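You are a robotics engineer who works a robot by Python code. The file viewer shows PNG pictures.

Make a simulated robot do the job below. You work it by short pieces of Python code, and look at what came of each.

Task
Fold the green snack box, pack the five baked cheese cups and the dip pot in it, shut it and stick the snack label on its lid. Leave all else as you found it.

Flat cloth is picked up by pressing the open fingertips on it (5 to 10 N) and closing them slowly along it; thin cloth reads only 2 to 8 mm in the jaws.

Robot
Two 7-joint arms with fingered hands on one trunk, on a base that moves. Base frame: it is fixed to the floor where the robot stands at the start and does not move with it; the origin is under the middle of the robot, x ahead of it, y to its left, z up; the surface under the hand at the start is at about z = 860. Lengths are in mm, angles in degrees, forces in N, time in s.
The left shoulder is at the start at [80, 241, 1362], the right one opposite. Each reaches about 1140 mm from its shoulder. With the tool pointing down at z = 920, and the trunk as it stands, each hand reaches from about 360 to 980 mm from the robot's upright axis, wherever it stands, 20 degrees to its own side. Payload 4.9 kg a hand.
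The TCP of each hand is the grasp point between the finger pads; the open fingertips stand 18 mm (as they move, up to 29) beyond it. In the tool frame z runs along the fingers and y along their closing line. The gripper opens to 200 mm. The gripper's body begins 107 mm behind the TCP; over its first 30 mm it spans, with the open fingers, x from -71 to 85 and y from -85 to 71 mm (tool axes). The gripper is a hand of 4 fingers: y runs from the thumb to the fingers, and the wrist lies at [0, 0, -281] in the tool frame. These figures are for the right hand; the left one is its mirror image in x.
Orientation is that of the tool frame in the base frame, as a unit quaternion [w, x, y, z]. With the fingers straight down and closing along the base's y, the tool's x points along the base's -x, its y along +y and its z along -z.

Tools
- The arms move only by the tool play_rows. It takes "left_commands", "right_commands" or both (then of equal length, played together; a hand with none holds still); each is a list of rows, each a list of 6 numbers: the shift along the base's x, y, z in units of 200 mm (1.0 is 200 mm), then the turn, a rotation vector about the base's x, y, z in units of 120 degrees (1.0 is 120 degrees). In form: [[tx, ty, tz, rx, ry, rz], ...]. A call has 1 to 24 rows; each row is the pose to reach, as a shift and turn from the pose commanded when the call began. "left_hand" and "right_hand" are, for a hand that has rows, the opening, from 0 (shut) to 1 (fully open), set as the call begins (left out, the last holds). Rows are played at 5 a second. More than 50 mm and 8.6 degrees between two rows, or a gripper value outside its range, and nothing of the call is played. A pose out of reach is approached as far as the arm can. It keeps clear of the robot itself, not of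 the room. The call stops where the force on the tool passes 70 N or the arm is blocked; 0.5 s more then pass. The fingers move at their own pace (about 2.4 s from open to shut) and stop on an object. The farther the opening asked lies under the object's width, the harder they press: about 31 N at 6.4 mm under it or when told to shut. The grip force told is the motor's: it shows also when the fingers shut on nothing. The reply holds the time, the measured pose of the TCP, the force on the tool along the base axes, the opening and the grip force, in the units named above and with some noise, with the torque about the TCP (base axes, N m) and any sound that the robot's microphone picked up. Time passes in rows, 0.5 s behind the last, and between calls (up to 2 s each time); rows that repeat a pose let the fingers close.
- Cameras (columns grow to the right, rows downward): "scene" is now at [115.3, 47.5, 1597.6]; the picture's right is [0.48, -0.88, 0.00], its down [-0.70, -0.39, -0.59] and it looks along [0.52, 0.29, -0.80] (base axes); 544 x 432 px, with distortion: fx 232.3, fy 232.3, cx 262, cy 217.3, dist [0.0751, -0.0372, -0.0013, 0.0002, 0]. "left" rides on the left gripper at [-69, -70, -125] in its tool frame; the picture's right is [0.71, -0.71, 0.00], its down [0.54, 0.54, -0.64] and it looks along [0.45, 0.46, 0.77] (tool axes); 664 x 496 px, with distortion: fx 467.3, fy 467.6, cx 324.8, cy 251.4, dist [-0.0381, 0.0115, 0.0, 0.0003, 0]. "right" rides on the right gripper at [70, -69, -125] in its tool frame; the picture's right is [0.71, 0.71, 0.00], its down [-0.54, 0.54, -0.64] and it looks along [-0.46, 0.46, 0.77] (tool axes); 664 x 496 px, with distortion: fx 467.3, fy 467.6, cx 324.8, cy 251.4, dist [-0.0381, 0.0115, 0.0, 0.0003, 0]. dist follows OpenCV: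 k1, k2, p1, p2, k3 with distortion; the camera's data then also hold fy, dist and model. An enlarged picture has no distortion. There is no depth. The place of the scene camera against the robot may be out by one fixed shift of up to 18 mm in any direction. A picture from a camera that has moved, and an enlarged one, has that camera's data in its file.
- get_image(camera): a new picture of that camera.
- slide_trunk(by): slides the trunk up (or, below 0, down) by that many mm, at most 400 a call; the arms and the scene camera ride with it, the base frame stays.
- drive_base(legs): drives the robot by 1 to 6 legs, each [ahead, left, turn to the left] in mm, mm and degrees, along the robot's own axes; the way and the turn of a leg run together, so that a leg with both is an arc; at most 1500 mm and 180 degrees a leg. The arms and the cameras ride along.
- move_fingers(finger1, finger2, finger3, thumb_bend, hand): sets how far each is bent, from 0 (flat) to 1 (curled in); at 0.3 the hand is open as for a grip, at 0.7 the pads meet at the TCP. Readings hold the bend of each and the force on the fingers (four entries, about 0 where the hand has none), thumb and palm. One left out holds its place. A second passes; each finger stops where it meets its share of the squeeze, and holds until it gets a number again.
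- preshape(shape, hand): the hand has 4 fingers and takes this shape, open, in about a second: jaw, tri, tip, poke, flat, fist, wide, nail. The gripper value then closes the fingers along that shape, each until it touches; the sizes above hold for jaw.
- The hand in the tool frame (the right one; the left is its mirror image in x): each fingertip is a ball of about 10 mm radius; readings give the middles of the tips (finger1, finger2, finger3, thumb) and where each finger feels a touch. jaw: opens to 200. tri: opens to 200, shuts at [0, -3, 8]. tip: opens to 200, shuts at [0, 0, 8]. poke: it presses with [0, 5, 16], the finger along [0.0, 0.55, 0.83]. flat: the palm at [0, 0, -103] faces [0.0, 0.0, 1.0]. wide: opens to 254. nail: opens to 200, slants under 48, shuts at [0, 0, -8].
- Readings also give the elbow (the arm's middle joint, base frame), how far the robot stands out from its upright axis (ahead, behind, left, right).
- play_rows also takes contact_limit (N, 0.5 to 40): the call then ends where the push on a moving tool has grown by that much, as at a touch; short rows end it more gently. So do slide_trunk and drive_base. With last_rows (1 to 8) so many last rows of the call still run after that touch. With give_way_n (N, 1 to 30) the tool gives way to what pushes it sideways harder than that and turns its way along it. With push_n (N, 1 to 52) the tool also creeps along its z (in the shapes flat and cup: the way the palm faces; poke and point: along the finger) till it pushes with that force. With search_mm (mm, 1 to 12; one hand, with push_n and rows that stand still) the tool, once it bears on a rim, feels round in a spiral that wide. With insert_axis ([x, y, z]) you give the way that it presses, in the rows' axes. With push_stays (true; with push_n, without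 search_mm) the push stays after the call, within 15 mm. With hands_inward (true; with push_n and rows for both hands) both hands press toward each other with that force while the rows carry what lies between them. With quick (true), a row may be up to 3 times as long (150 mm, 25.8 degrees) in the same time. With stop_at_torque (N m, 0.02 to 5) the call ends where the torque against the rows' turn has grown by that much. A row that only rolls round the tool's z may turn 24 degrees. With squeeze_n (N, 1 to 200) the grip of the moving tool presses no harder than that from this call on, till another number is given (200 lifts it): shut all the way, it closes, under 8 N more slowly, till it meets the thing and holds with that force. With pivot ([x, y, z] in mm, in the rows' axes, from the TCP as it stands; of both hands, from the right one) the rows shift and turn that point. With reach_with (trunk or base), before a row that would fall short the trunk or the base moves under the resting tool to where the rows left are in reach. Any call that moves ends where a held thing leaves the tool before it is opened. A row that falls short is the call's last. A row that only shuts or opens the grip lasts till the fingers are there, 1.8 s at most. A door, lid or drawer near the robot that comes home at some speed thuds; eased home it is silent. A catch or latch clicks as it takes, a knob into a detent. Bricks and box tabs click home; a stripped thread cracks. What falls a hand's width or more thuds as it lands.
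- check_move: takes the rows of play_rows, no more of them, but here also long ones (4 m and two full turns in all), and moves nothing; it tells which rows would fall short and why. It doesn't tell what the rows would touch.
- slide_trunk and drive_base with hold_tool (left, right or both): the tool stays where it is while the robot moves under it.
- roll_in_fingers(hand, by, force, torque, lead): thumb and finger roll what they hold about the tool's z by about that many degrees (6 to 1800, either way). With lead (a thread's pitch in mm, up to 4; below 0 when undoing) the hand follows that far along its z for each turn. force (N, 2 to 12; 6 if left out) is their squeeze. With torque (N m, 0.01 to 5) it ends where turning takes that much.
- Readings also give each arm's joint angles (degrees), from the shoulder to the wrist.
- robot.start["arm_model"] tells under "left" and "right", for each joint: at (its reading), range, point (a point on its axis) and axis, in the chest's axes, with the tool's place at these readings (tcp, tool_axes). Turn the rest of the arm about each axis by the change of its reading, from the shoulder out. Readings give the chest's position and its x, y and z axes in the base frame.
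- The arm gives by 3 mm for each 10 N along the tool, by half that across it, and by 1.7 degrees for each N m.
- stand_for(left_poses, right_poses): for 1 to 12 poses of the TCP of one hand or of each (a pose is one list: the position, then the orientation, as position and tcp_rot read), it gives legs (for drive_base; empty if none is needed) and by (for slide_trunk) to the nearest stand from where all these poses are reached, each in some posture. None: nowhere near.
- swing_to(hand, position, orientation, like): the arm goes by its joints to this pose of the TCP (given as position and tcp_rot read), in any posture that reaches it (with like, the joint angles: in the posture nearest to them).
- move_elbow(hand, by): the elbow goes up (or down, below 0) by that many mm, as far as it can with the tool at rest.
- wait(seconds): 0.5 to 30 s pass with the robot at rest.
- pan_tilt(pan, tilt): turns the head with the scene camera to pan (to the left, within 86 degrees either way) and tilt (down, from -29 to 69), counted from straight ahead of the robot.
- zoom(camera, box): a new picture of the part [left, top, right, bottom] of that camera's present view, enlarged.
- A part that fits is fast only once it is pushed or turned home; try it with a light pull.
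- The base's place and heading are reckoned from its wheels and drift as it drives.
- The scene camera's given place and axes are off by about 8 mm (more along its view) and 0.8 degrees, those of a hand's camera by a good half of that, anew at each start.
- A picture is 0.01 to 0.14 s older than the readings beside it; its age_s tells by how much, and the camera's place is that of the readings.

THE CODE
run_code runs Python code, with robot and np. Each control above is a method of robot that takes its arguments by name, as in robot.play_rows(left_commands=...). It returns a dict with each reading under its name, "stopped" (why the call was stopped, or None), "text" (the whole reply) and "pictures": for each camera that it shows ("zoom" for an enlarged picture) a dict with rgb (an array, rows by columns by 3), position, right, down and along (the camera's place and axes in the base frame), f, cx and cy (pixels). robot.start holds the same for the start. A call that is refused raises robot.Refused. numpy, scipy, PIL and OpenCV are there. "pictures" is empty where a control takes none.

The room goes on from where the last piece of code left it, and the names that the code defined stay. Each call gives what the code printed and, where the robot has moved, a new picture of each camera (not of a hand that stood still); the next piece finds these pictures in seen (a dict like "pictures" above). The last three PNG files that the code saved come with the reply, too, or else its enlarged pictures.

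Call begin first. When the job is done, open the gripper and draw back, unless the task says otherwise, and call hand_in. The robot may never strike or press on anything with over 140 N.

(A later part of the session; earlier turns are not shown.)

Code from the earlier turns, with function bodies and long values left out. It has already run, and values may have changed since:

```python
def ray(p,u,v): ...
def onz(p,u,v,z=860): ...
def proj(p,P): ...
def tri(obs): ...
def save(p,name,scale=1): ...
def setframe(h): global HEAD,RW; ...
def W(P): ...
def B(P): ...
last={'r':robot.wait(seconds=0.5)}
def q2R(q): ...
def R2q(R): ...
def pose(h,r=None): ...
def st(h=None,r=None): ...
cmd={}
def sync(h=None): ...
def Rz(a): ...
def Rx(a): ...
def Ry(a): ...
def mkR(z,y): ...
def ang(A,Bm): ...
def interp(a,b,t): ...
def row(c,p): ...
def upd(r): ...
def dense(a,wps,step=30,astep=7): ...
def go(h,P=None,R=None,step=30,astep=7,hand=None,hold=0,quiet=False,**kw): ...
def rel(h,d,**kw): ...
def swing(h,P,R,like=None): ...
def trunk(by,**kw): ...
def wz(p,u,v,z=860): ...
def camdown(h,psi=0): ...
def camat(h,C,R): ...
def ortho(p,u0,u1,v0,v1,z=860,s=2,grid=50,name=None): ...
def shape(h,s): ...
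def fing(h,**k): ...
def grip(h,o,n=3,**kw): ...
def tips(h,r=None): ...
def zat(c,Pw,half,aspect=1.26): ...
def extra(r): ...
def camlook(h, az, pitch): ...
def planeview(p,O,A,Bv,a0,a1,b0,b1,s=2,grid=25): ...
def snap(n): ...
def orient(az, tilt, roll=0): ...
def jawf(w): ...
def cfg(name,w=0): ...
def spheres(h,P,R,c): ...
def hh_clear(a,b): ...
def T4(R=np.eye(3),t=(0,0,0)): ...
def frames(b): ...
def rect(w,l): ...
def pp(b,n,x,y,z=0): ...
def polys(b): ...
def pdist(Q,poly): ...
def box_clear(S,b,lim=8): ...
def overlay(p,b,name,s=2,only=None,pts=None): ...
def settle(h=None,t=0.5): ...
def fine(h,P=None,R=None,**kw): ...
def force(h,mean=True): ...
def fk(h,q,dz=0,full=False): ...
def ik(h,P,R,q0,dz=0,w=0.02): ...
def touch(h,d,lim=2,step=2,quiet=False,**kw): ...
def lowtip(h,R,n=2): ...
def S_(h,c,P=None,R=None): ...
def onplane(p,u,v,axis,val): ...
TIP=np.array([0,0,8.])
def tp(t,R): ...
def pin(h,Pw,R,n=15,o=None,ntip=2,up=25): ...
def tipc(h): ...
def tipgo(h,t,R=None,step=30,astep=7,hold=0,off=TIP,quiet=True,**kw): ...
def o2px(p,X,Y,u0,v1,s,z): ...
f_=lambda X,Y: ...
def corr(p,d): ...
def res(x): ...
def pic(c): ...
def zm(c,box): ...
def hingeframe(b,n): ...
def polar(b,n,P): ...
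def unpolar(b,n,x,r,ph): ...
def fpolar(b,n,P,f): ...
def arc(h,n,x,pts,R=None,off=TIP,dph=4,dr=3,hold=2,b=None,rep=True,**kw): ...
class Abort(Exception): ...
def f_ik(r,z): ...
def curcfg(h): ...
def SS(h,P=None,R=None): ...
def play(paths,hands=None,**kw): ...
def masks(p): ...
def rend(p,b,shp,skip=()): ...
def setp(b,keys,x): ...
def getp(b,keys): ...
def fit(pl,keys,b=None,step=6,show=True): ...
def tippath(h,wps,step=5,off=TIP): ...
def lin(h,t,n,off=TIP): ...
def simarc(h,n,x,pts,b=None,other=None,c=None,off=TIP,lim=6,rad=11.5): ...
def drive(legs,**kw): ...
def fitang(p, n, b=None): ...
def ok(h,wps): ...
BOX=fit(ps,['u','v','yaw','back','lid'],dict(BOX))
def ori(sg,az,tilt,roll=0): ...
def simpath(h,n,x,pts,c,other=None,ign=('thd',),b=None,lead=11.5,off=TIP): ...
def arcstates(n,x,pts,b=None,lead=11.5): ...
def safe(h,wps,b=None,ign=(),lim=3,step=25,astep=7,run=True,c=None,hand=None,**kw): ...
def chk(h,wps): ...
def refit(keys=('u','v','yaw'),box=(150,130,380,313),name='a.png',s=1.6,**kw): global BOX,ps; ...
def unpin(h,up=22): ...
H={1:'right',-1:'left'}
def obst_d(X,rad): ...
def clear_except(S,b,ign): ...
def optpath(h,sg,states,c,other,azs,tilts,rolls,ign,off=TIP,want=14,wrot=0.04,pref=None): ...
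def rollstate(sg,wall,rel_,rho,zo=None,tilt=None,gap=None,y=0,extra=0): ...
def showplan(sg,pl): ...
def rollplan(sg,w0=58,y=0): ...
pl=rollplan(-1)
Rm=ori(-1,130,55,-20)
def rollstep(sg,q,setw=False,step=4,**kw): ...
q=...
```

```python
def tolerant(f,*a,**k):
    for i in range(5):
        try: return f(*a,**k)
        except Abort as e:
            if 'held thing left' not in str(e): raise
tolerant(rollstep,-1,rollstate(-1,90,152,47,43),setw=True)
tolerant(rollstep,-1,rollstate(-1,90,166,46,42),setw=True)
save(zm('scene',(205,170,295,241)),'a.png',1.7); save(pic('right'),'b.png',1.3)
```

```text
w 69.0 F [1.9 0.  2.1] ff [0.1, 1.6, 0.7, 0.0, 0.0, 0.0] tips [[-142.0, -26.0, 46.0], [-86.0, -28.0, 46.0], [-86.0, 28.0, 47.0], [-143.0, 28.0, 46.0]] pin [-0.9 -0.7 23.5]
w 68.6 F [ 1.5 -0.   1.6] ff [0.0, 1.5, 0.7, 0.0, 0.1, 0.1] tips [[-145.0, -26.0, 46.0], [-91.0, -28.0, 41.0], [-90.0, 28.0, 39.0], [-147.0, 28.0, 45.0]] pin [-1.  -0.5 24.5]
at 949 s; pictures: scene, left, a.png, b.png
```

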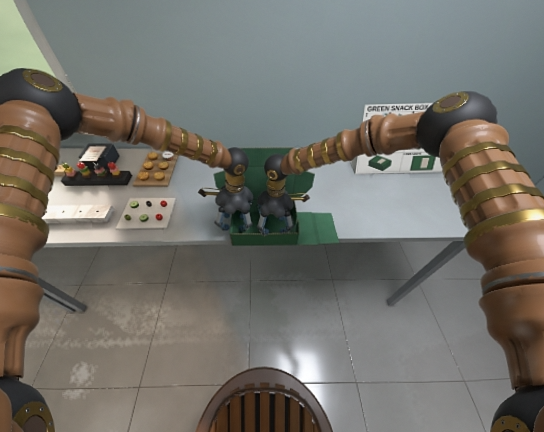

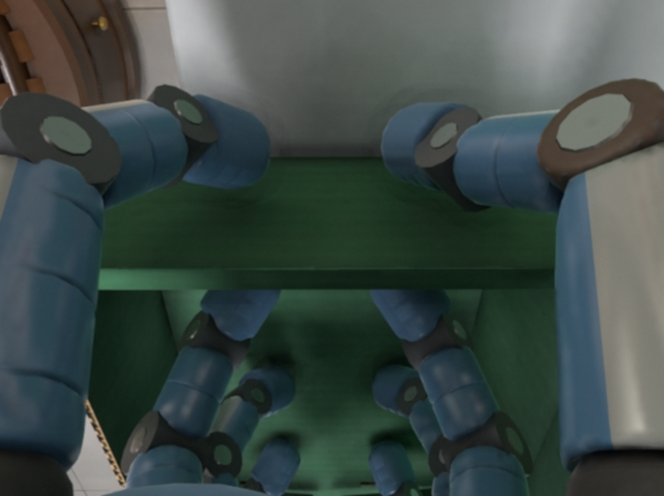

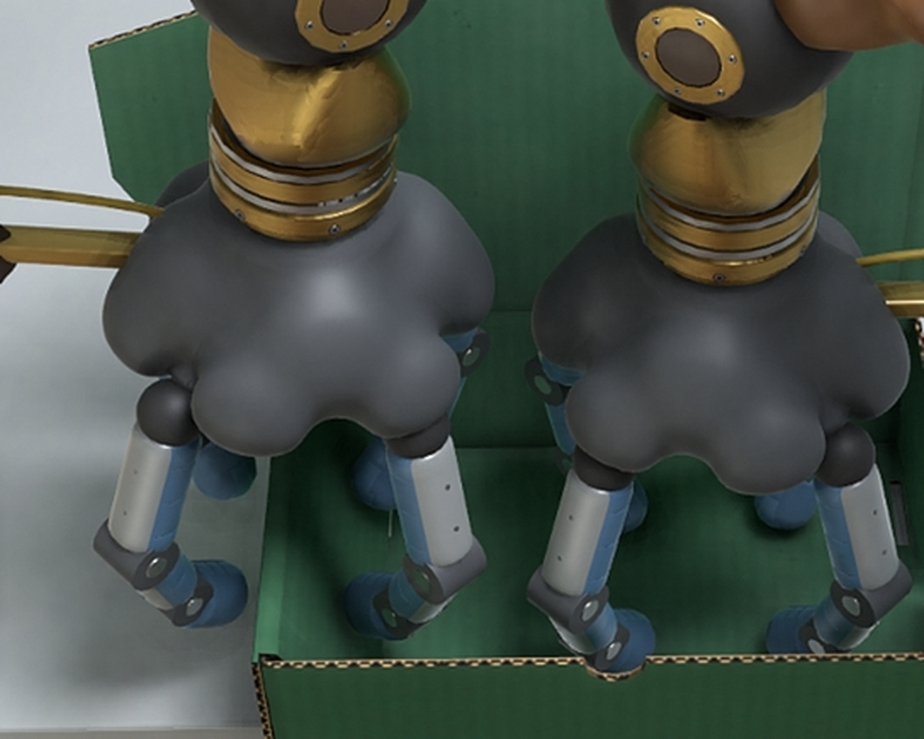

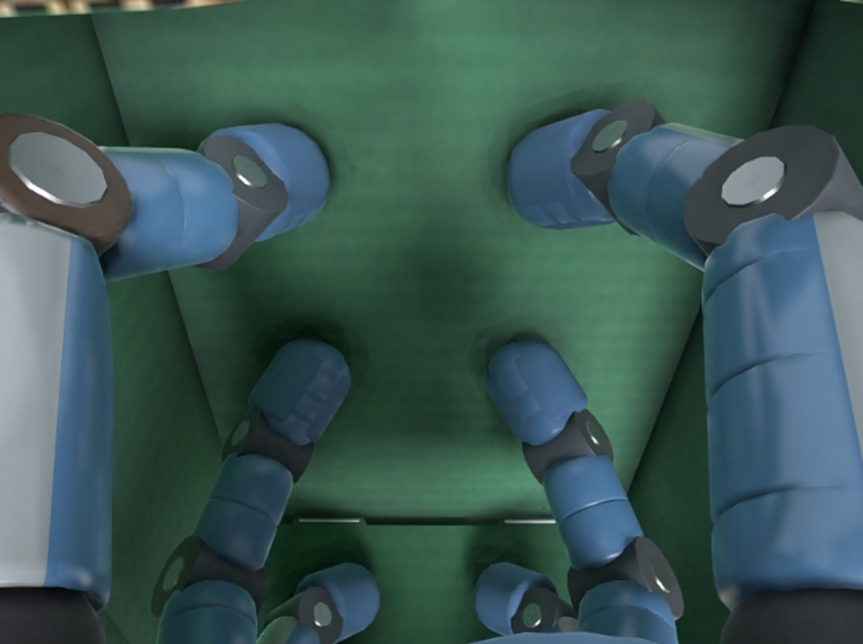

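```python
def ltips(h):
    F=frames(BOX)['base'];return ((tips(h)-F[:3,3])@F[:3,:3]).round().tolist()
def rep(h): print('w',last['r'][h+'_grip_width'],'g',last['r'][h+'_gripper_force'],'bend',last['r'][h+'_bend'],'F',force(h),'ff',last['r'][h+'_finger forces'],ltips(h))
q=rollstate(-1,90,166,46,42)
r=fing('left',finger1=0.64,finger2=0.64,finger3=0.64,thumb_bend=0.64); rep('left')
settle(t=1); rep('left')
```

```text
w 20.9 g 0.8 bend [0.64, 0.59, 0.6, 0.64] F [ 1.5 -0.1  0.8] ff [0.0, 1.9, 0.0, 0.0, 0.0, 0.0] [[-136.0, -18.0, 43.0], [-94.0, -26.0, 37.0], [-94.0, 26.0, 39.0], [-137.0, 18.0, 43.0]]
w 20.4 g 1.2 bend [0.64, 0.59, 0.6, 0.64] F [1.4 0.1 1.1] ff [0.1, 1.9, 0.1, 0.0, 0.1, 0.0] [[-136.0, -18.0, 43.0], [-94.0, -26.0, 37.0], [-94.0, 26.0, 39.0], [-137.0, 18.0, 42.0]]
at 953 s; pictures: scene, left
```

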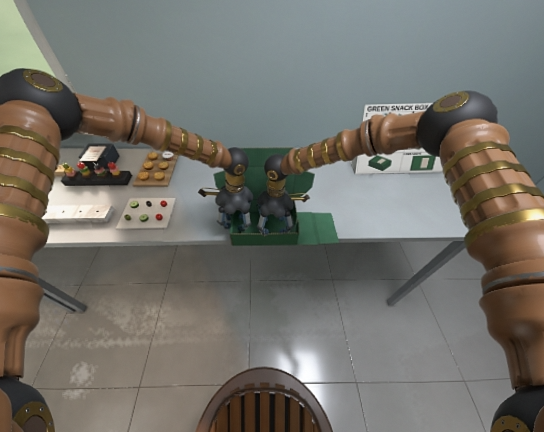

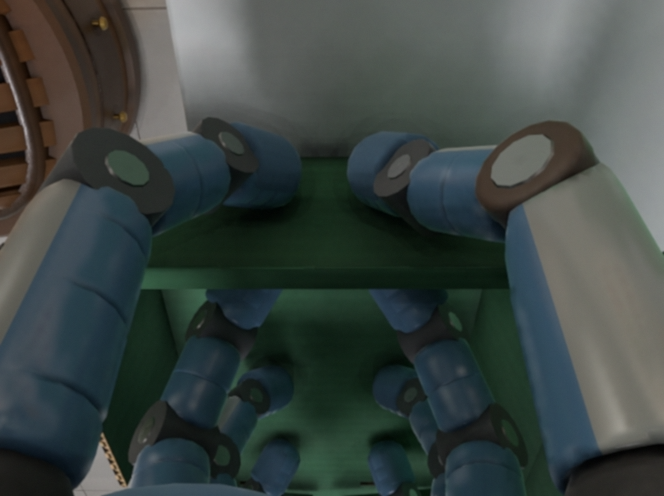

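```python
for bnd in (0.64,0.68,0.72):
    r=fing('left',finger2=bnd,finger3=bnd); rep('left')
save(zm('scene',(205,170,295,241)),'a.png',1.7); save(zm('right',(140,320,540,496)),'b.png',1.6)
```

```text
w 20.4 g 5.1 bend [0.64, 0.6, 0.6, 0.64] F [2.5 0.1 2.4] ff [1.2, 1.2, 6.1, 0.1, 1.7, 0.0] [[-136.0, -18.0, 42.0], [-96.0, -22.0, 36.0], [-95.0, 21.0, 35.0], [-136.0, 18.0, 43.0]]
w 20.0 g 8.1 bend [0.64, 0.6, 0.6, 0.64] F [3.6 0.3 5. ] ff [2.6, 4.0, 6.2, 0.0, 2.5, 0.0] [[-135.0, -19.0, 43.0], [-94.0, -21.0, 37.0], [-95.0, 20.0, 35.0], [-134.0, 16.0, 44.0]]
w 20.6 g 8.2 bend [0.64, 0.6, 0.6, 0.64] F [4.8 0.8 6.1] ff [2.5, 4.6, 6.9, 0.1, 2.9, 0.0] [[-135.0, -19.0, 43.0], [-95.0, -22.0, 34.0], [-95.0, 19.0, 35.0], [-135.0, 17.0, 44.0]]
at 957 s; pictures: scene, a.png, b.png
```

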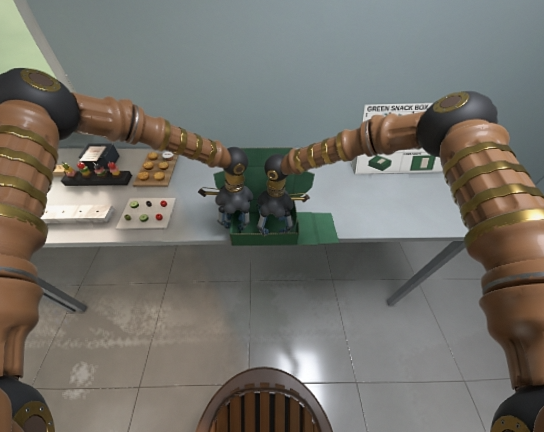

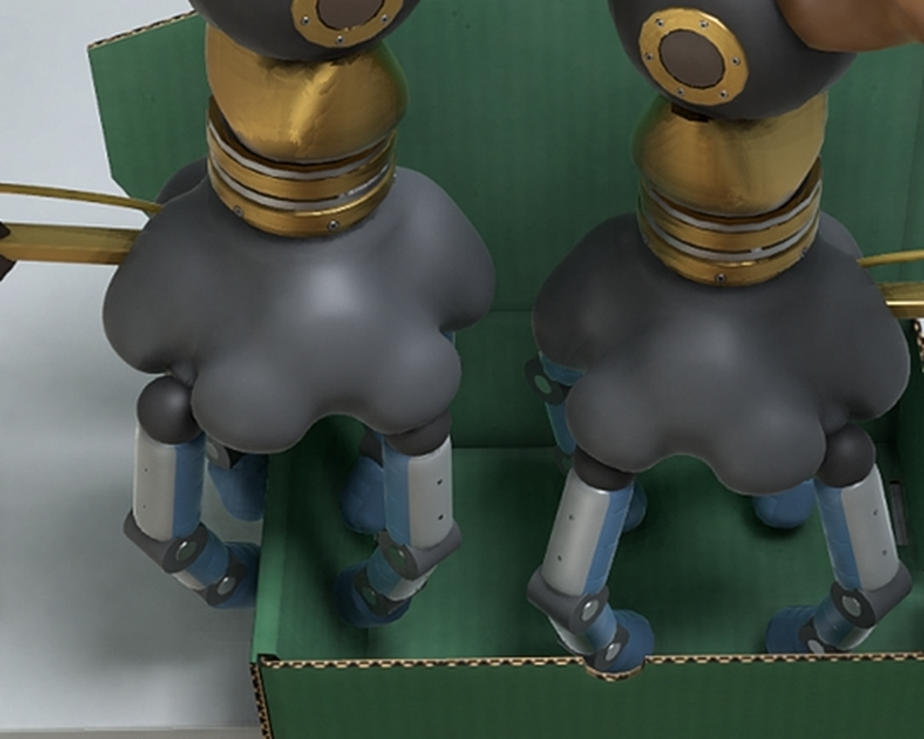

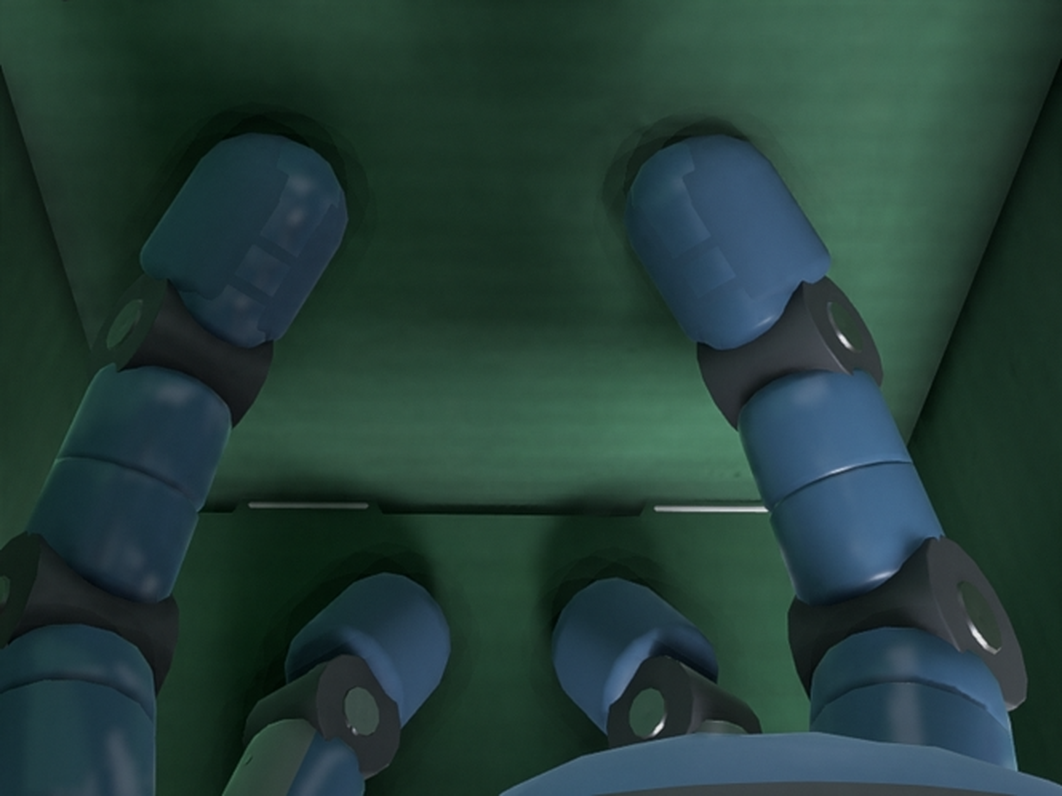

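```python
sync('left'); R=ori(-1,180,0,-45); t=pp(BOX,'base',-119,0,38)
tolerant(tipgo,'left',t,R,step=2,astep=1.5,hold=1); rep('left')
tolerant(grip,'left',0.0,8,squeeze_n=31); rep('left')
save(zm('right',(140,320,540,496)),'b.png',1.6)
```

```text
w 19.0 g 7.9 bend [0.65, 0.6, 0.6, 0.64] F [ 5.1 -0.6 11.1] ff [1.5, 5.6, 6.7, 0.0, 2.2, 0.0] [[-135.0, -17.0, 41.0], [-96.0, -20.0, 34.0], [-96.0, 20.0, 34.0], [-135.0, 18.0, 40.0]]
w 24.7 g 31.0 bend [0.71, 0.71, 0.7, 0.65] F [2.7 1.3 3. ] ff [18.8, 36.0, 40.7, 0.1, 22.5, 0.0] [[-136.0, -5.0, 42.0], [-113.0, -6.0, 40.0], [-114.0, 8.0, 38.0], [-136.0, 12.0, 40.0]]
at 960 s; pictures: scene, left, b.png
```

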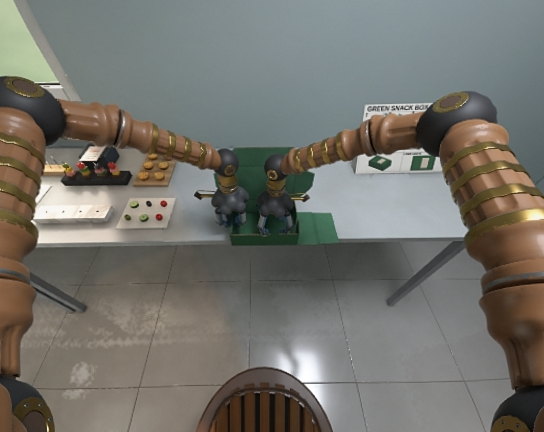

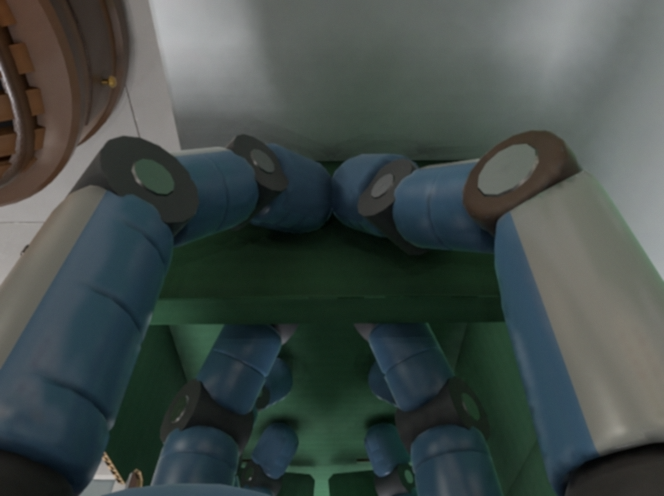

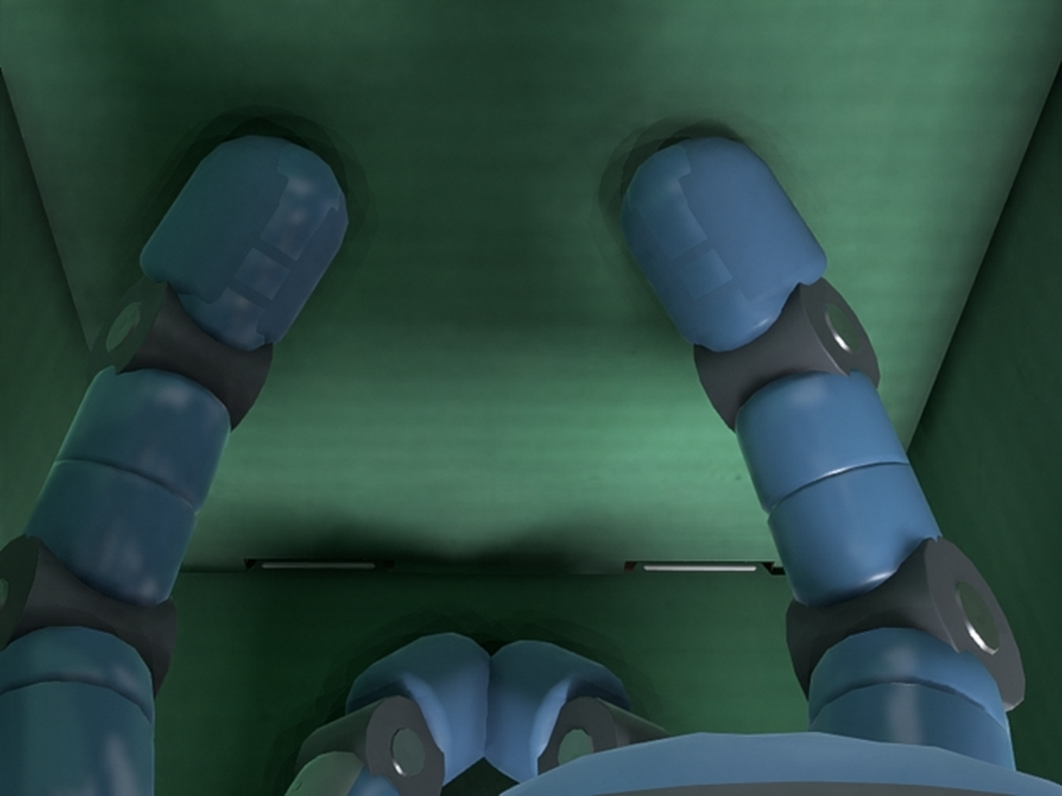

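```python
print([k for k in last['raw'].keys() if not k.startswith(('left_','right_'))]); print(last['raw']['text'][-400:])
tolerant(grip,'left',0.3,8); rep('left')
save(zm('right',(140,320,540,496)),'b.png',1.6);save(zm('scene',(205,170,295,241)),'a.png',1.7)
```

```text
['stopped', 'text', 'time', "left joints allow a turn about the tool's z of", 'trunk travel left (down, up)', 'robot x, y, heading', 'stands out', 'chest position', 'chest axes', 'head pan, tilt', 'pictures']
 54.9, 108.4]
right_elbow: [764.4, -528.6, 1399.4]
left joints allow a turn about the tool's z of: [280.0, -70.0]
trunk travel left (down, up): [-390.0, 450.0]
robot x, y, heading: [160.9, -639.8, 42.0]
stands out: [781.0, 300.0, 494.0, 414.0]
chest position: [162.6, -636.4, 1371.9]
chest axes: [[0.741, 0.6715, -0.0039], [-0.6715, 0.741, -0.0004], [0.0026, 0.0029, 1.0]]
head pan, tilt: [0.0, 50.0]
  >> heard: click, click
w 61.1 g 0.0 bend [0.58, 0.58, 0.58, 0.58] F [0.2 0.3 0.6] ff [0.1, 0.0, 0.0, 0.0, 0.1, 0.0] [[-150.0, -27.0, 36.0], [-95.0, -28.0, 35.0], [-93.0, 29.0, 36.0], [-150.0, 28.0, 37.0]]
at 963 s; pictures: scene, left, b.png, a.png
```

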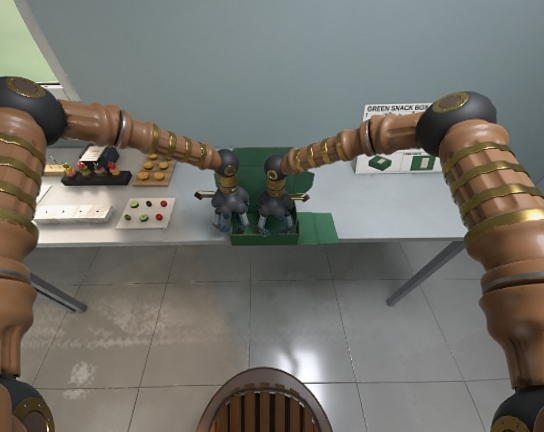

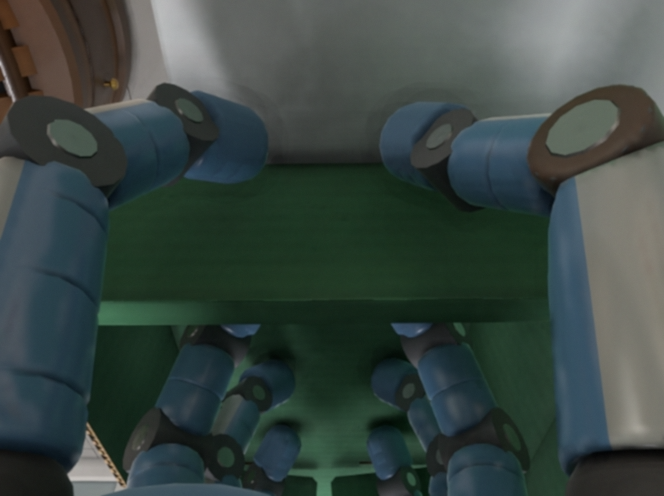

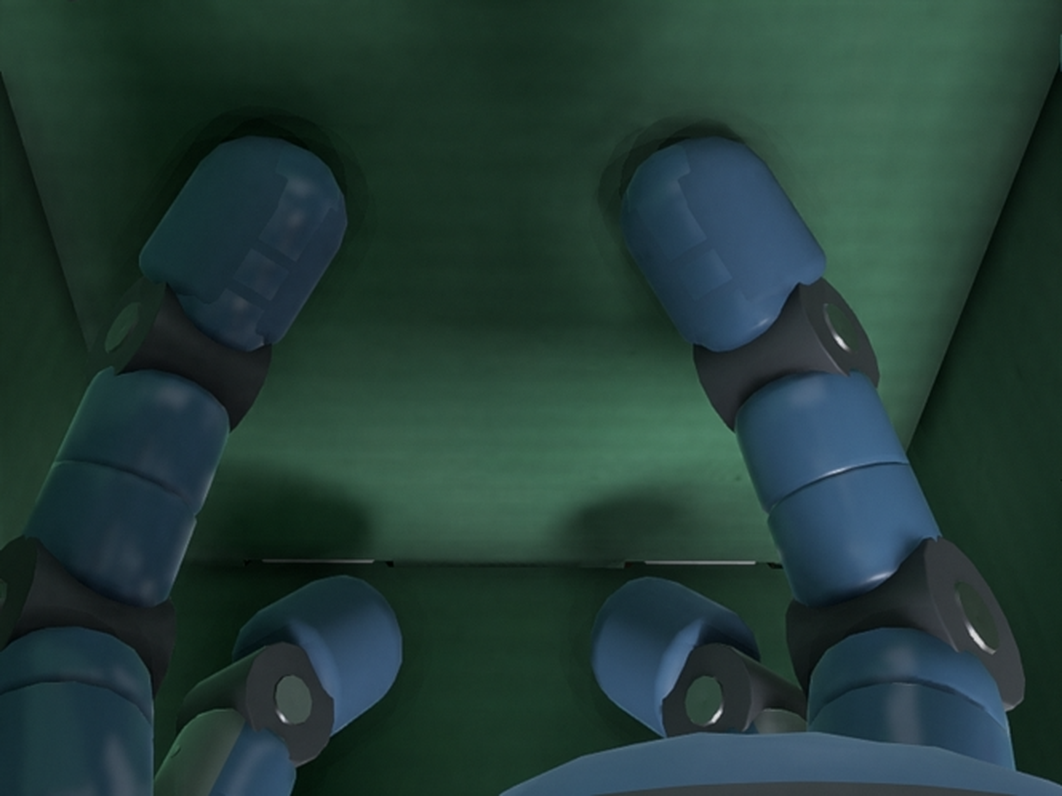

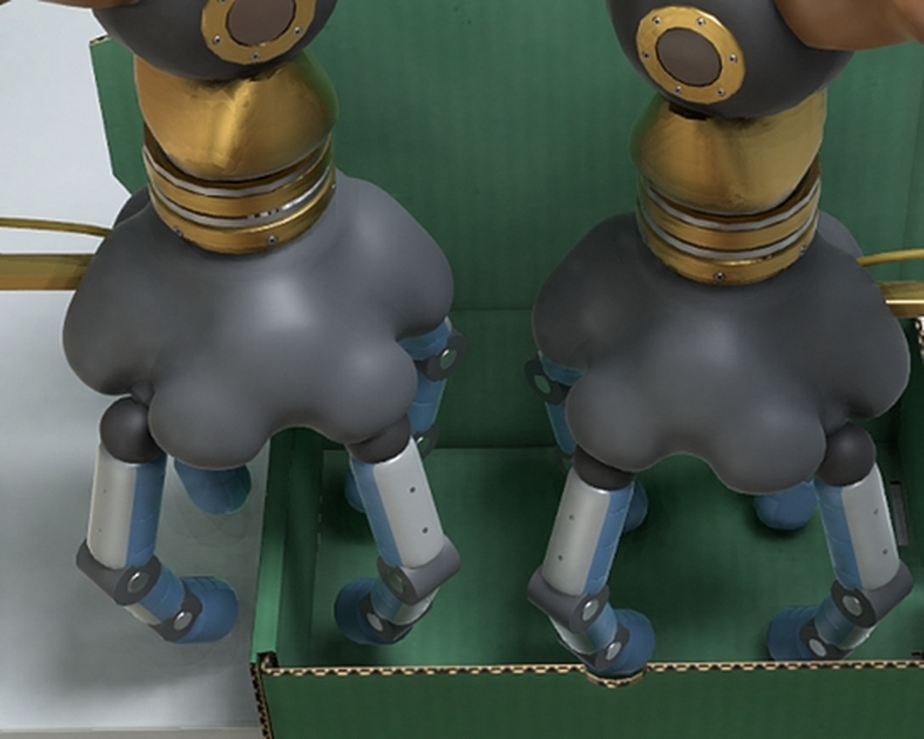

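```python
BOX.update(sl=90,al=90,il=90,efl=90,ebl=90,front=88)
sync('left'); rel('left',[0,0,85],step=10,quiet=True)
unpin('right'); safe('right',[(cmd['right'][0]+[0,-6,95],None),([800,300,1020],None)])
refit(('u','v','yaw','back'),box=(180,150,350,285),s=1.8)
RP=ori(-1,180,0,-45); PP=pp(BOX,'base',-42,4,12.5)+[0,0,8]
grip('left',0.35,4); safe('left',[(PP+[0,-4,105],RP),(PP+[0,0,25],RP)]); pin('left',pp(BOX,'base',-42,4,12.5),RP,n=24,ntip=4,up=20)
safe('right',[(tp([850,270,1010],ori(1,140,35,-20)),ori(1,140,35,-20))]); grip('right',1.0,8); shape('right','poke'); settle(t=1); print(last['r']['right_fingertips'])
Rs=ori(1,92,66,0);R78=ori(1,92,78,0)
t0=unpolar(BOX,'sr',110,62,-15)
wp=[(tp([830,250,960],ori(1,115,50,0)),ori(1,115,50,0)),(tp(t0+[0,-10,50],Rs),Rs),(tp(t0,Rs),Rs)]
ok('right',wp+[(tp(unpolar(BOX,'sr',72,62,ph),R),R) for ph,R in ((-15,Rs),(25,Rs),(45,R78),(82,R78))])
safe('right',wp); fine('right',quiet=True)
tipgo('right',unpolar(BOX,'sr',73,62,-15),step=4,contact_limit=2,quiet=False)
```

```text
unpinned [626.  371.  893.9] [ 0.1 -0.   0.3]
fit {'u': 584.4, 'v': 369.0, 'yaw': 0.0, 'back': 85.1}
  >> stopped in row 7 (left hand): the force on the tool changed by as much as was asked; the commanded pose now lies on the row's line, as far along as the tool got
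pinned [[573.3, 403.6, 874.1], [511.4, 403.7, 874.7], [512.9, 343.1, 875.0], [571.6, 342.7, 875.6]] [-1.8  0.1 21.5]
[[34.8, 0.3, -37.7], [0.2, 33.2, -38.7], [-34.4, -0.5, -39.0], [-0.6, 0.2, 8.3]]
Traceback (most recent call last):
  File "code99", line 12, in <module>
    ok('right',wp+[(tp(unpolar(BOX,'sr',72,62,ph),R),R) for ph,R in ((-15,Rs),(25,Rs),(45,R78),(82,R78))])
    ~~^^^^^^^^^^^^^^^^^^^^^^^^^^^^^^^^^^^^^^^^^^^^^^^^^^^^^^^^^^^^^^^^^^^^^^^^^^^^^^^^^^^^^^^^^^^^^^^^^^^^
  File "code58", line 6, in ok
    if not t.startswith('every'): raise Abort(t)
                                  ^^^^^^^^^^^^^^
Abort: right hand would fall short: row 5 (row 5: the arm would meet the robot's body; short by 11.0 mm and 3.0 degrees; another posture of the arm reaches the last pose; with reach_with the robot looks for a place from which the rows are in reach) (of 10 rows)
at 990 s; pictures: scene, right, left, a.png
```

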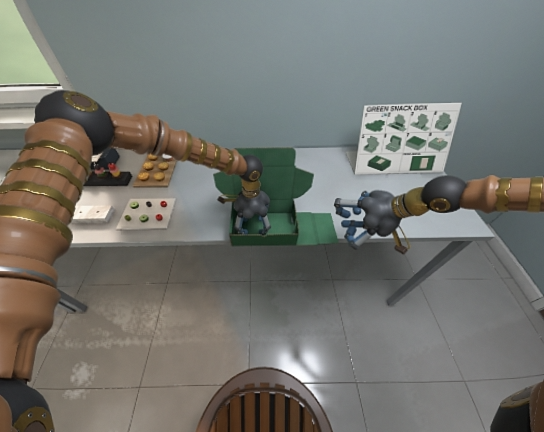

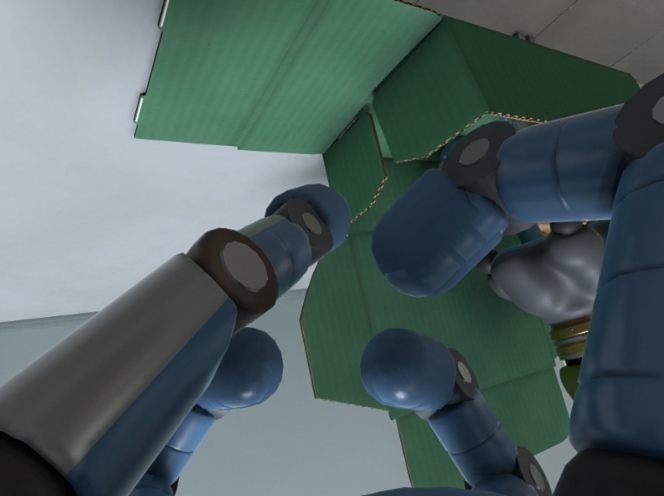

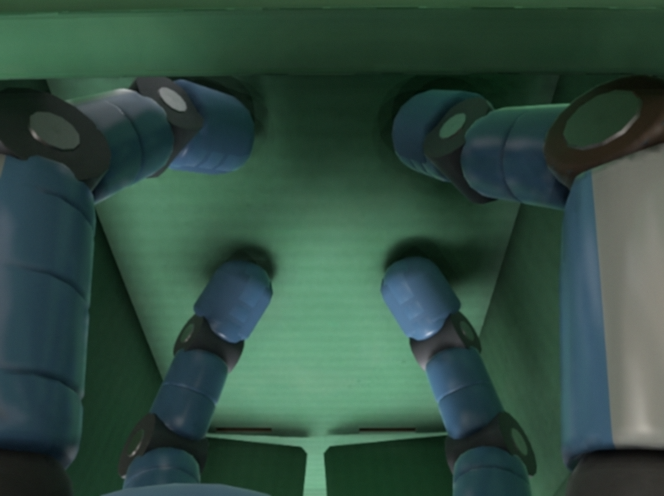

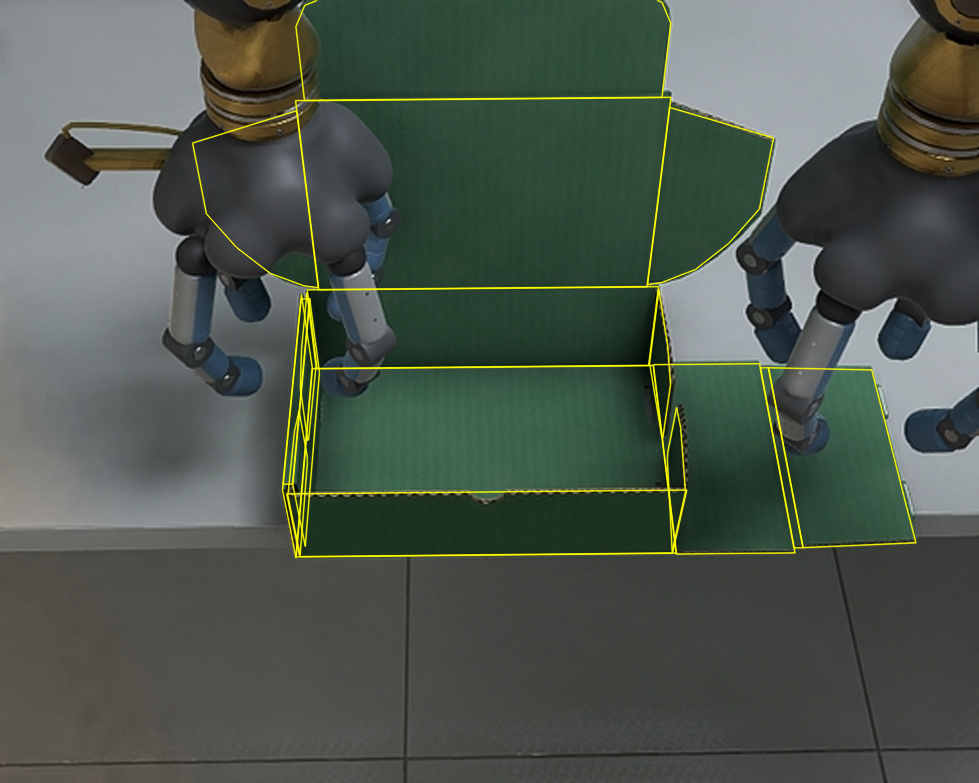

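```python
st('right')
good=None
for az,tl_ in ((95,60),(100,62),(100,56),(105,60),(92,56)):
    Rs=ori(1,az,tl_,0);R78=ori(1,az,78,0)
    t0=unpolar(BOX,'sr',105,62,-15)
    wp=[(tp([830,250,960],ori(1,115,50,0)),ori(1,115,50,0)),(tp(t0+[0,-10,50],Rs),Rs),(tp(t0,Rs),Rs)]
    t=chk('right',wp+[(tp(unpolar(BOX,'sr',72,62,ph),R),R) for ph,R in ((-15,Rs),(20,Rs),(45,R78),(82,R78))]).split('\n')[0]
    cl=[clear_except(SS('right',tp(unpolar(BOX,'sr',72,62,ph),R),R),dict(BOX,sr=max(0,ph+11)),[('sr',['thd']),('table',['thd']),('efr',['thd'])]) for ph,R in ((-15,Rs),(20,Rs),(45,R78),(65,R78),(80,R78))]
    print(az,tl_,t[:90],cl)
```

```text
right P [ 852.3  267.2 1017.9] z [-0.44, 0.37, -0.82] y [-0.81, 0.23, 0.54] F [ 0.2 -0.1  0.3] w 0.0 g 0.2 J [71.3, 104.0, -117.8, 126.5, -97.1, 24.3, 162.9] elb [1220.3  -93.5 1462.6]
95 60 right hand would fall short: row 9 (row 9: the arm would meet the robot's body; short by 8 [(9.0, 'sr', 'thm'), (6.4, 'sr', 'thm'), (8.9, 'sr', 'thm'), (7.0, 'sr', 'thm'), (2.1, 'front', 'thd')]
100 62 every row is in reach (of 10 rows) [(7.4, 'ir', 'f3m'), (7.6, 'sr', 'thm'), (9.0, 'ar', 'thd'), (8.4, 'sr', 'thm'), (2.8, 'front', 'thd')]
100 56 every row is in reach (of 11 rows) [(6.2, 'ir', 'f3m'), (6.0, 'sr', 'thm'), (9.0, 'ar', 'thd'), (8.4, 'sr', 'thm'), (2.8, 'front', 'thd')]
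105 60 every row is in reach (of 10 rows) [(1.7, 'ir', 'f3m'), (7.6, 'sr', 'thm'), (9.0, 'ar', 'thd'), (9.0, 'ir', 'f2m'), (3.4, 'front', 'thd')]
92 56 right hand would fall short: row 5, 6, 7, 8, 10 (row 5: joint 5 at its end (1 is at the sh [(7.7, 'sr', 'thm'), (5.1, 'sr', 'thm'), (8.2, 'sr', 'thm'), (6.2, 'sr', 'thm'), (1.6, 'front', 'thd')]
at 990 s; pictures: scene
```

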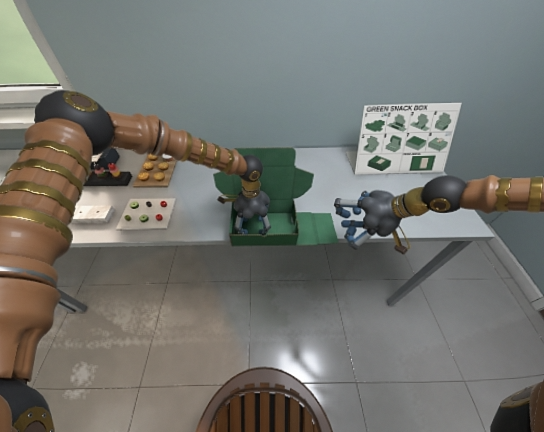

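```python
Rs=ori(1,100,62,0);R78=ori(1,100,78,0)
t0=unpolar(BOX,'sr',105,62,-15)
safe('right',[(tp([830,250,960],ori(1,115,50,0)),ori(1,115,50,0)),(tp(t0+[0,-10,50],Rs),Rs),(tp(t0,Rs),Rs)]); fine('right')
ok('right',[(tp(unpolar(BOX,'sr',72,62,ph),R),R) for ph,R in ((-15,Rs),(20,Rs),(45,R78),(82,R78))])
tipgo('right',unpolar(BOX,'sr',73,62,-15),step=4,contact_limit=2,quiet=False); settle(); sync('right')
for r_,ph,R in ((62,-5,Rs),(62,10,Rs),(62,25,Rs),(62,45,R78),(62,60,R78),(62,72,R78),(62,80,R78)):
    arc('right','sr',72,[(r_,ph,R)],hold=2)
save(zm('scene',(240,170,340,250)),'b.png',1.5)
arc('right','sr',72,[(62,35)],hold=2)
rel('right',[15,-45,0],step=10,quiet=True)
refit(('u','v','yaw','back','sr'),box=(190,160,350,287),sr=56,s=1.8)
```

```text
right P [771.5 256.3 847.5] z [-0.16, 0.87, -0.46] y [-0.08, 0.46, 0.89] F [-0.1 -0.4 -0.1] w 0.0 g 0.1 J [72.6, -41.2, -39.2, 124.2, -147.8, 57.8, 109.7] elb [ 551.3 -304.6 1016. ]
[771.3 295.4 843.1] [ 0.5  0.6 -0.2]
pol [72.7 62.1 -5.4] f(x,r,t) [-0.1  0.6 -0.8] other [ 2.5 -1.1 24.7] 
pol [70.6 61.9  7.5] f(x,r,t) [ 0.5 -0.7 -1.9] other [ 2.4 -0.3 24.3] 
pol [72.7 62.7 24.2] f(x,r,t) [-0.2 -1.1 -3.1] other [ 2.5 -1.4 25.4] 
pol [72.3 62.9 44. ] f(x,r,t) [-1.  -0.9 -2.7] other [ 1.8 -1.  22.6] 
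pol [73.  62.8 59. ] f(x,r,t) [-0.2 -0.6 -1.9] other [ 1.7 -0.7 25.7] 
pol [72.1 63.8 71.7] f(x,r,t) [-0.  -0.6 -1.9] other [ 2.2 -0.  24.5] 
pol [72.4 63.1 80.1] f(x,r,t) [-0.8  1.  -1.5] other [ 2.7  0.5 24.1] 
pol [71.4 61.2 35.6] f(x,r,t) [-0.  -0.2 -0.2] other [ 0.9  0.5 24.6] 
fit {'u': 584.0, 'v': 369.4, 'yaw': -0.2, 'back': 85.1, 'sr': 55.2}
at 1018 s; pictures: scene, right, b.png, a.png
```

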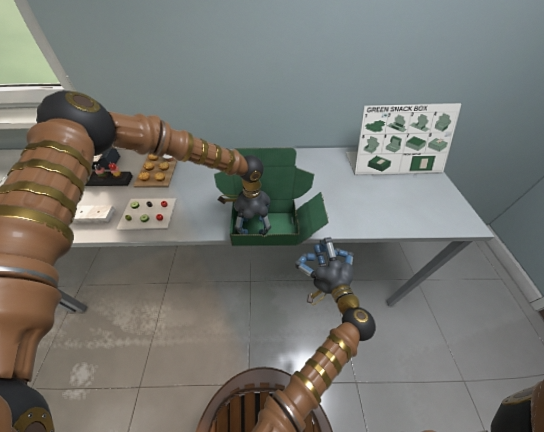

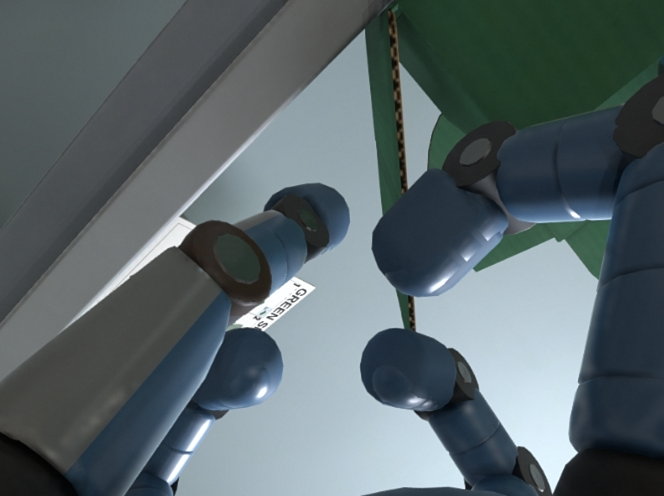

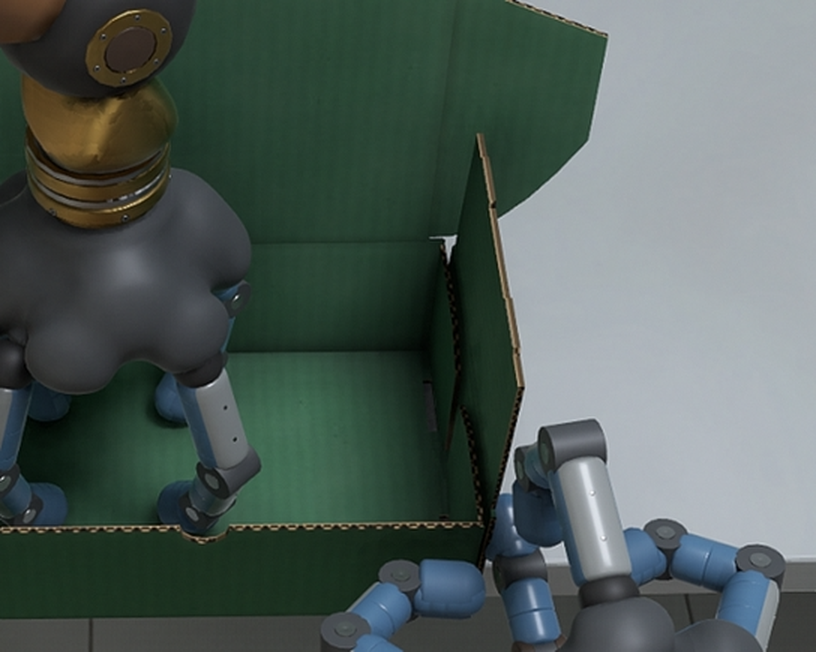

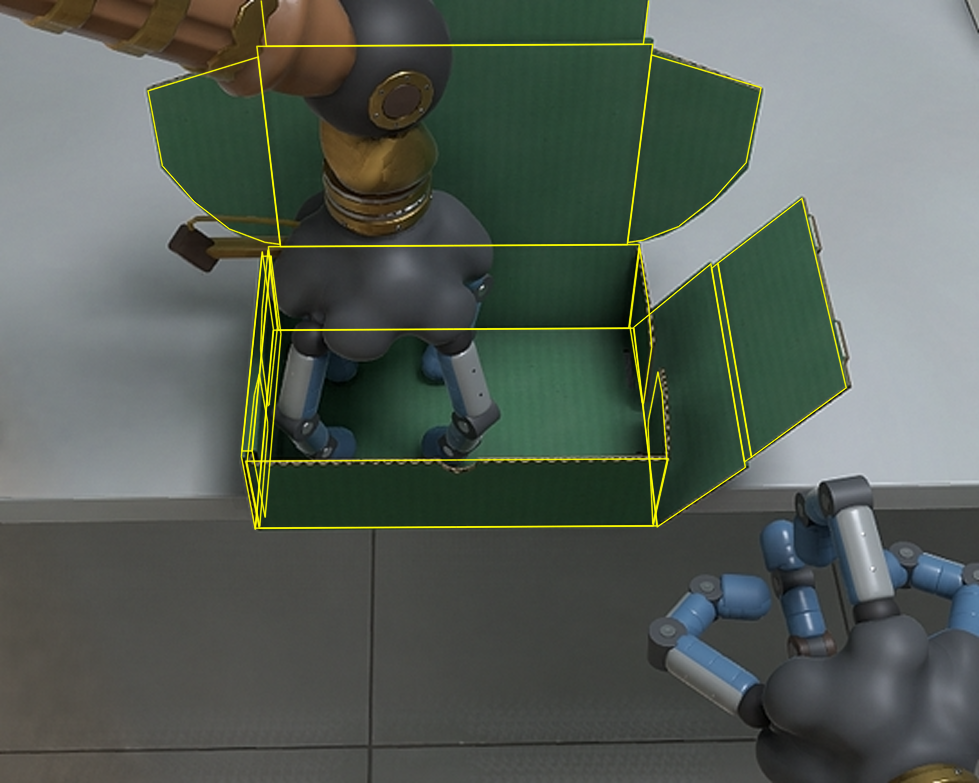

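```python
BOX['sr']=55
sync('right'); safe('right',[(cmd['right'][0]+[80,-10,60],None),([1000,260,1050],ori(1,95,65,0))]); st('right')
Rm=ori(1,130,55,-20); q,e=ik('right',np.array([1000,280,1080.]),Rm,[70,60,-110,120,60,-50,0]); print(q,e)
try: swing('right',[1000,280,1080],Rm,like=q)
except robot.Refused as e: print(e)
```

```text
right P [1002.7  258.3 1051. ] z [-0.07, 0.91, -0.42] y [-0.03, 0.42, 0.91] F [ 0.  -0.8 -0.7] w 0.0 g 0.1 J [87.2, -8.5, -46.6, 137.6, -141.2, 82.3, 143.1] elb [ 777.8 -228.4  926.6]
[ 99.9  61.5 -89.4 119.3  90.3 -54.6 -50.6] 0.011941544701731805
right P [1000.1  279.7 1079.7] z [-0.52, 0.63, -0.57] y [-0.61, 0.19, 0.77] F [ 0.2 -0.3 -0.5] w 0.0 g 0.0 J [100.7, 59.2, -88.1, 120.1, 89.0, -57.0, -50.8] elb [1203.9 -298.9 1145.2]
at 1031 s; pictures: scene, right
```

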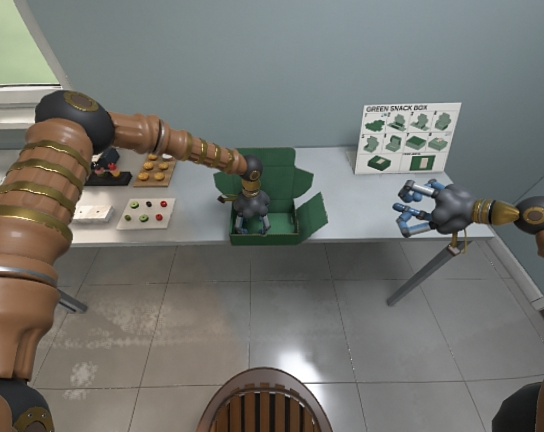

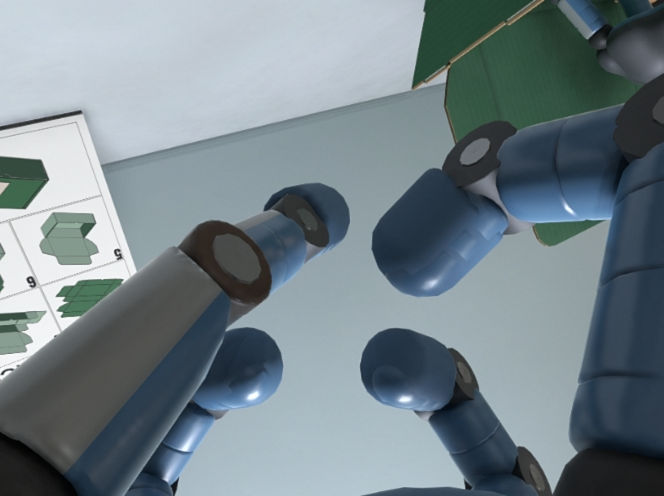

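```python
shape('right','jaw'); settle(t=1); grip('right',0.475,8,squeeze_n=31)
pl=rollplan(1,55,y=1); showplan(1,pl)
q=pl[0]; safe('right',[(q['P']+[45,0,50],q['R']),(q['P'],q['R'])]); fine('right')
ok('right',[(q['P'],q['R']) for q in pl])
for q in pl[1:7]: rollstep(1,q)
save(zm('scene',(215,150,345,253)),'a.png',1.7)
```

```text
55 0 I [229.9  99.7] O [285.1  40.5] w 95 tilt 47 (15.1, 'ir', 'f2m') (np.float64(198.5), 'f2d', 'f2p') None
55 0 I [216.8 108.9] O [272.   49.7] w 95 tilt 47 (-0.2, 'ir', 'f2m') (np.float64(184.3), 'f3d', 'palm') None
75 12 I [162.1 133.6] O [209.7  68. ] w 95 tilt 54 (14.7, 'ir', 'f2m') (np.float64(127.2), 'f3d', 'palm') None
90 25 I [115.3 133.2] O [155.8  63.1] w 95 tilt 60 (20.3, 'dr', 'f3p') (np.float64(81.8), 'f3d', 'palm') None
90 45 I [ 98.4 126.6] O [138.  56.] w 95 tilt 61 (20.0, 'dr', 'f3p') (np.float64(66.8), 'f3d', 'palm') None
90 68 I [ 82.9 112.6] O [138.  52.] w 96 tilt 48 (19.3, 'lid', 'f3p') (np.float64(56.6), 'f2d', 'f2p') None
90 90 I [74.3 94.7] O [138.  48.] w 92 tilt 36 (18.3, 'sr', 'thm') (np.float64(45.1), 'f2d', 'f2p') None
90 112 I [72.7 75. ] O [138.  46.] w 81 tilt 24 (14.3, 'sr', 'f1m') (np.float64(41.2), 'f2d', 'f2p') None
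90 135 I [78.9 55.5] O [138.  44.] w 65 tilt 11 (9.6, 'sr', 'thm') (np.float64(44.7), 'f2m', 'f2p') None
90 158 I [92.7 41.8] O [138.  42.] w 44 tilt 0 (5.3, 'sr', 'f1m') (np.float64(24.9), 'palm', 'palm') None
90 180 I [109.  35.] O [138.  40.] w 22 tilt -10 (1.5, 'efr', 'f1m') (np.float64(7.5), 'palm', 'palm') None
right P [847.9 369.4 937.7] z [-0.73, -0.0, -0.69] y [-0.48, -0.71, 0.52] F [-0.2 -0.2 -0.2] w 94.1 g 0.0 J [60.4, 59.8, -84.4, 81.1, 104.7, -77.8, -122.8] elb [1139.7  -38.6 1152.7]
w 94.1 F [0.2 0.  0.2] ff [0.0, 0.0, 0.2, 0.0, 0.1, 0.0] tips [[272.0, -40.0, 51.0], [218.0, -40.0, 109.0], [217.0, 40.0, 109.0], [273.0, 42.0, 50.0]] pin [-1.6 -0.4 23.1]
w 93.7 F [ 0.5 -0.   0.1] ff [0.0, 0.0, 0.6, 0.1, 0.0, 0.1] tips [[209.0, -40.0, 69.0], [162.0, -40.0, 132.0], [161.0, 41.0, 132.0], [210.0, 42.0, 68.0]] pin [-1.1 -0.5 23.1]
w 94.7 F [ 1.4  0.3 -0.2] ff [0.0, 0.6, 0.9, 0.0, 0.0, 0.1] tips [[157.0, -39.0, 64.0], [117.0, -40.0, 132.0], [117.0, 41.0, 133.0], [158.0, 42.0, 63.0]] pin [-0.5  0.3 23.1]
w 94.4 F [ 4.8 -1.   2.2] ff [2.2, 1.2, 1.3, 0.0, 0.1, 0.0] tips [[141.0, -39.0, 57.0], [101.0, -39.0, 127.0], [101.0, 41.0, 128.0], [141.0, 43.0, 57.0]] pin [-0.4 -0.2 22.6]
w 94.7 F [4.4 0.7 2.7] ff [3.3, 0.8, 1.6, 0.1, 0.1, 0.0] tips [[140.0, -39.0, 53.0], [85.0, -39.0, 113.0], [84.0, 42.0, 114.0], [139.0, 43.0, 54.0]] pin [-0.6  0.3 23.4]
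w 94.1 F [1.  0.7 2.1] ff [0.0, 1.1, 0.8, 0.0, 0.0, 0.1] tips [[139.0, -40.0, 48.0], [75.0, -40.0, 96.0], [74.0, 41.0, 97.0], [139.0, 43.0, 49.0]] pin [-0.7  0.2 23. ]
at 1056 s; pictures: scene, right, a.png
```

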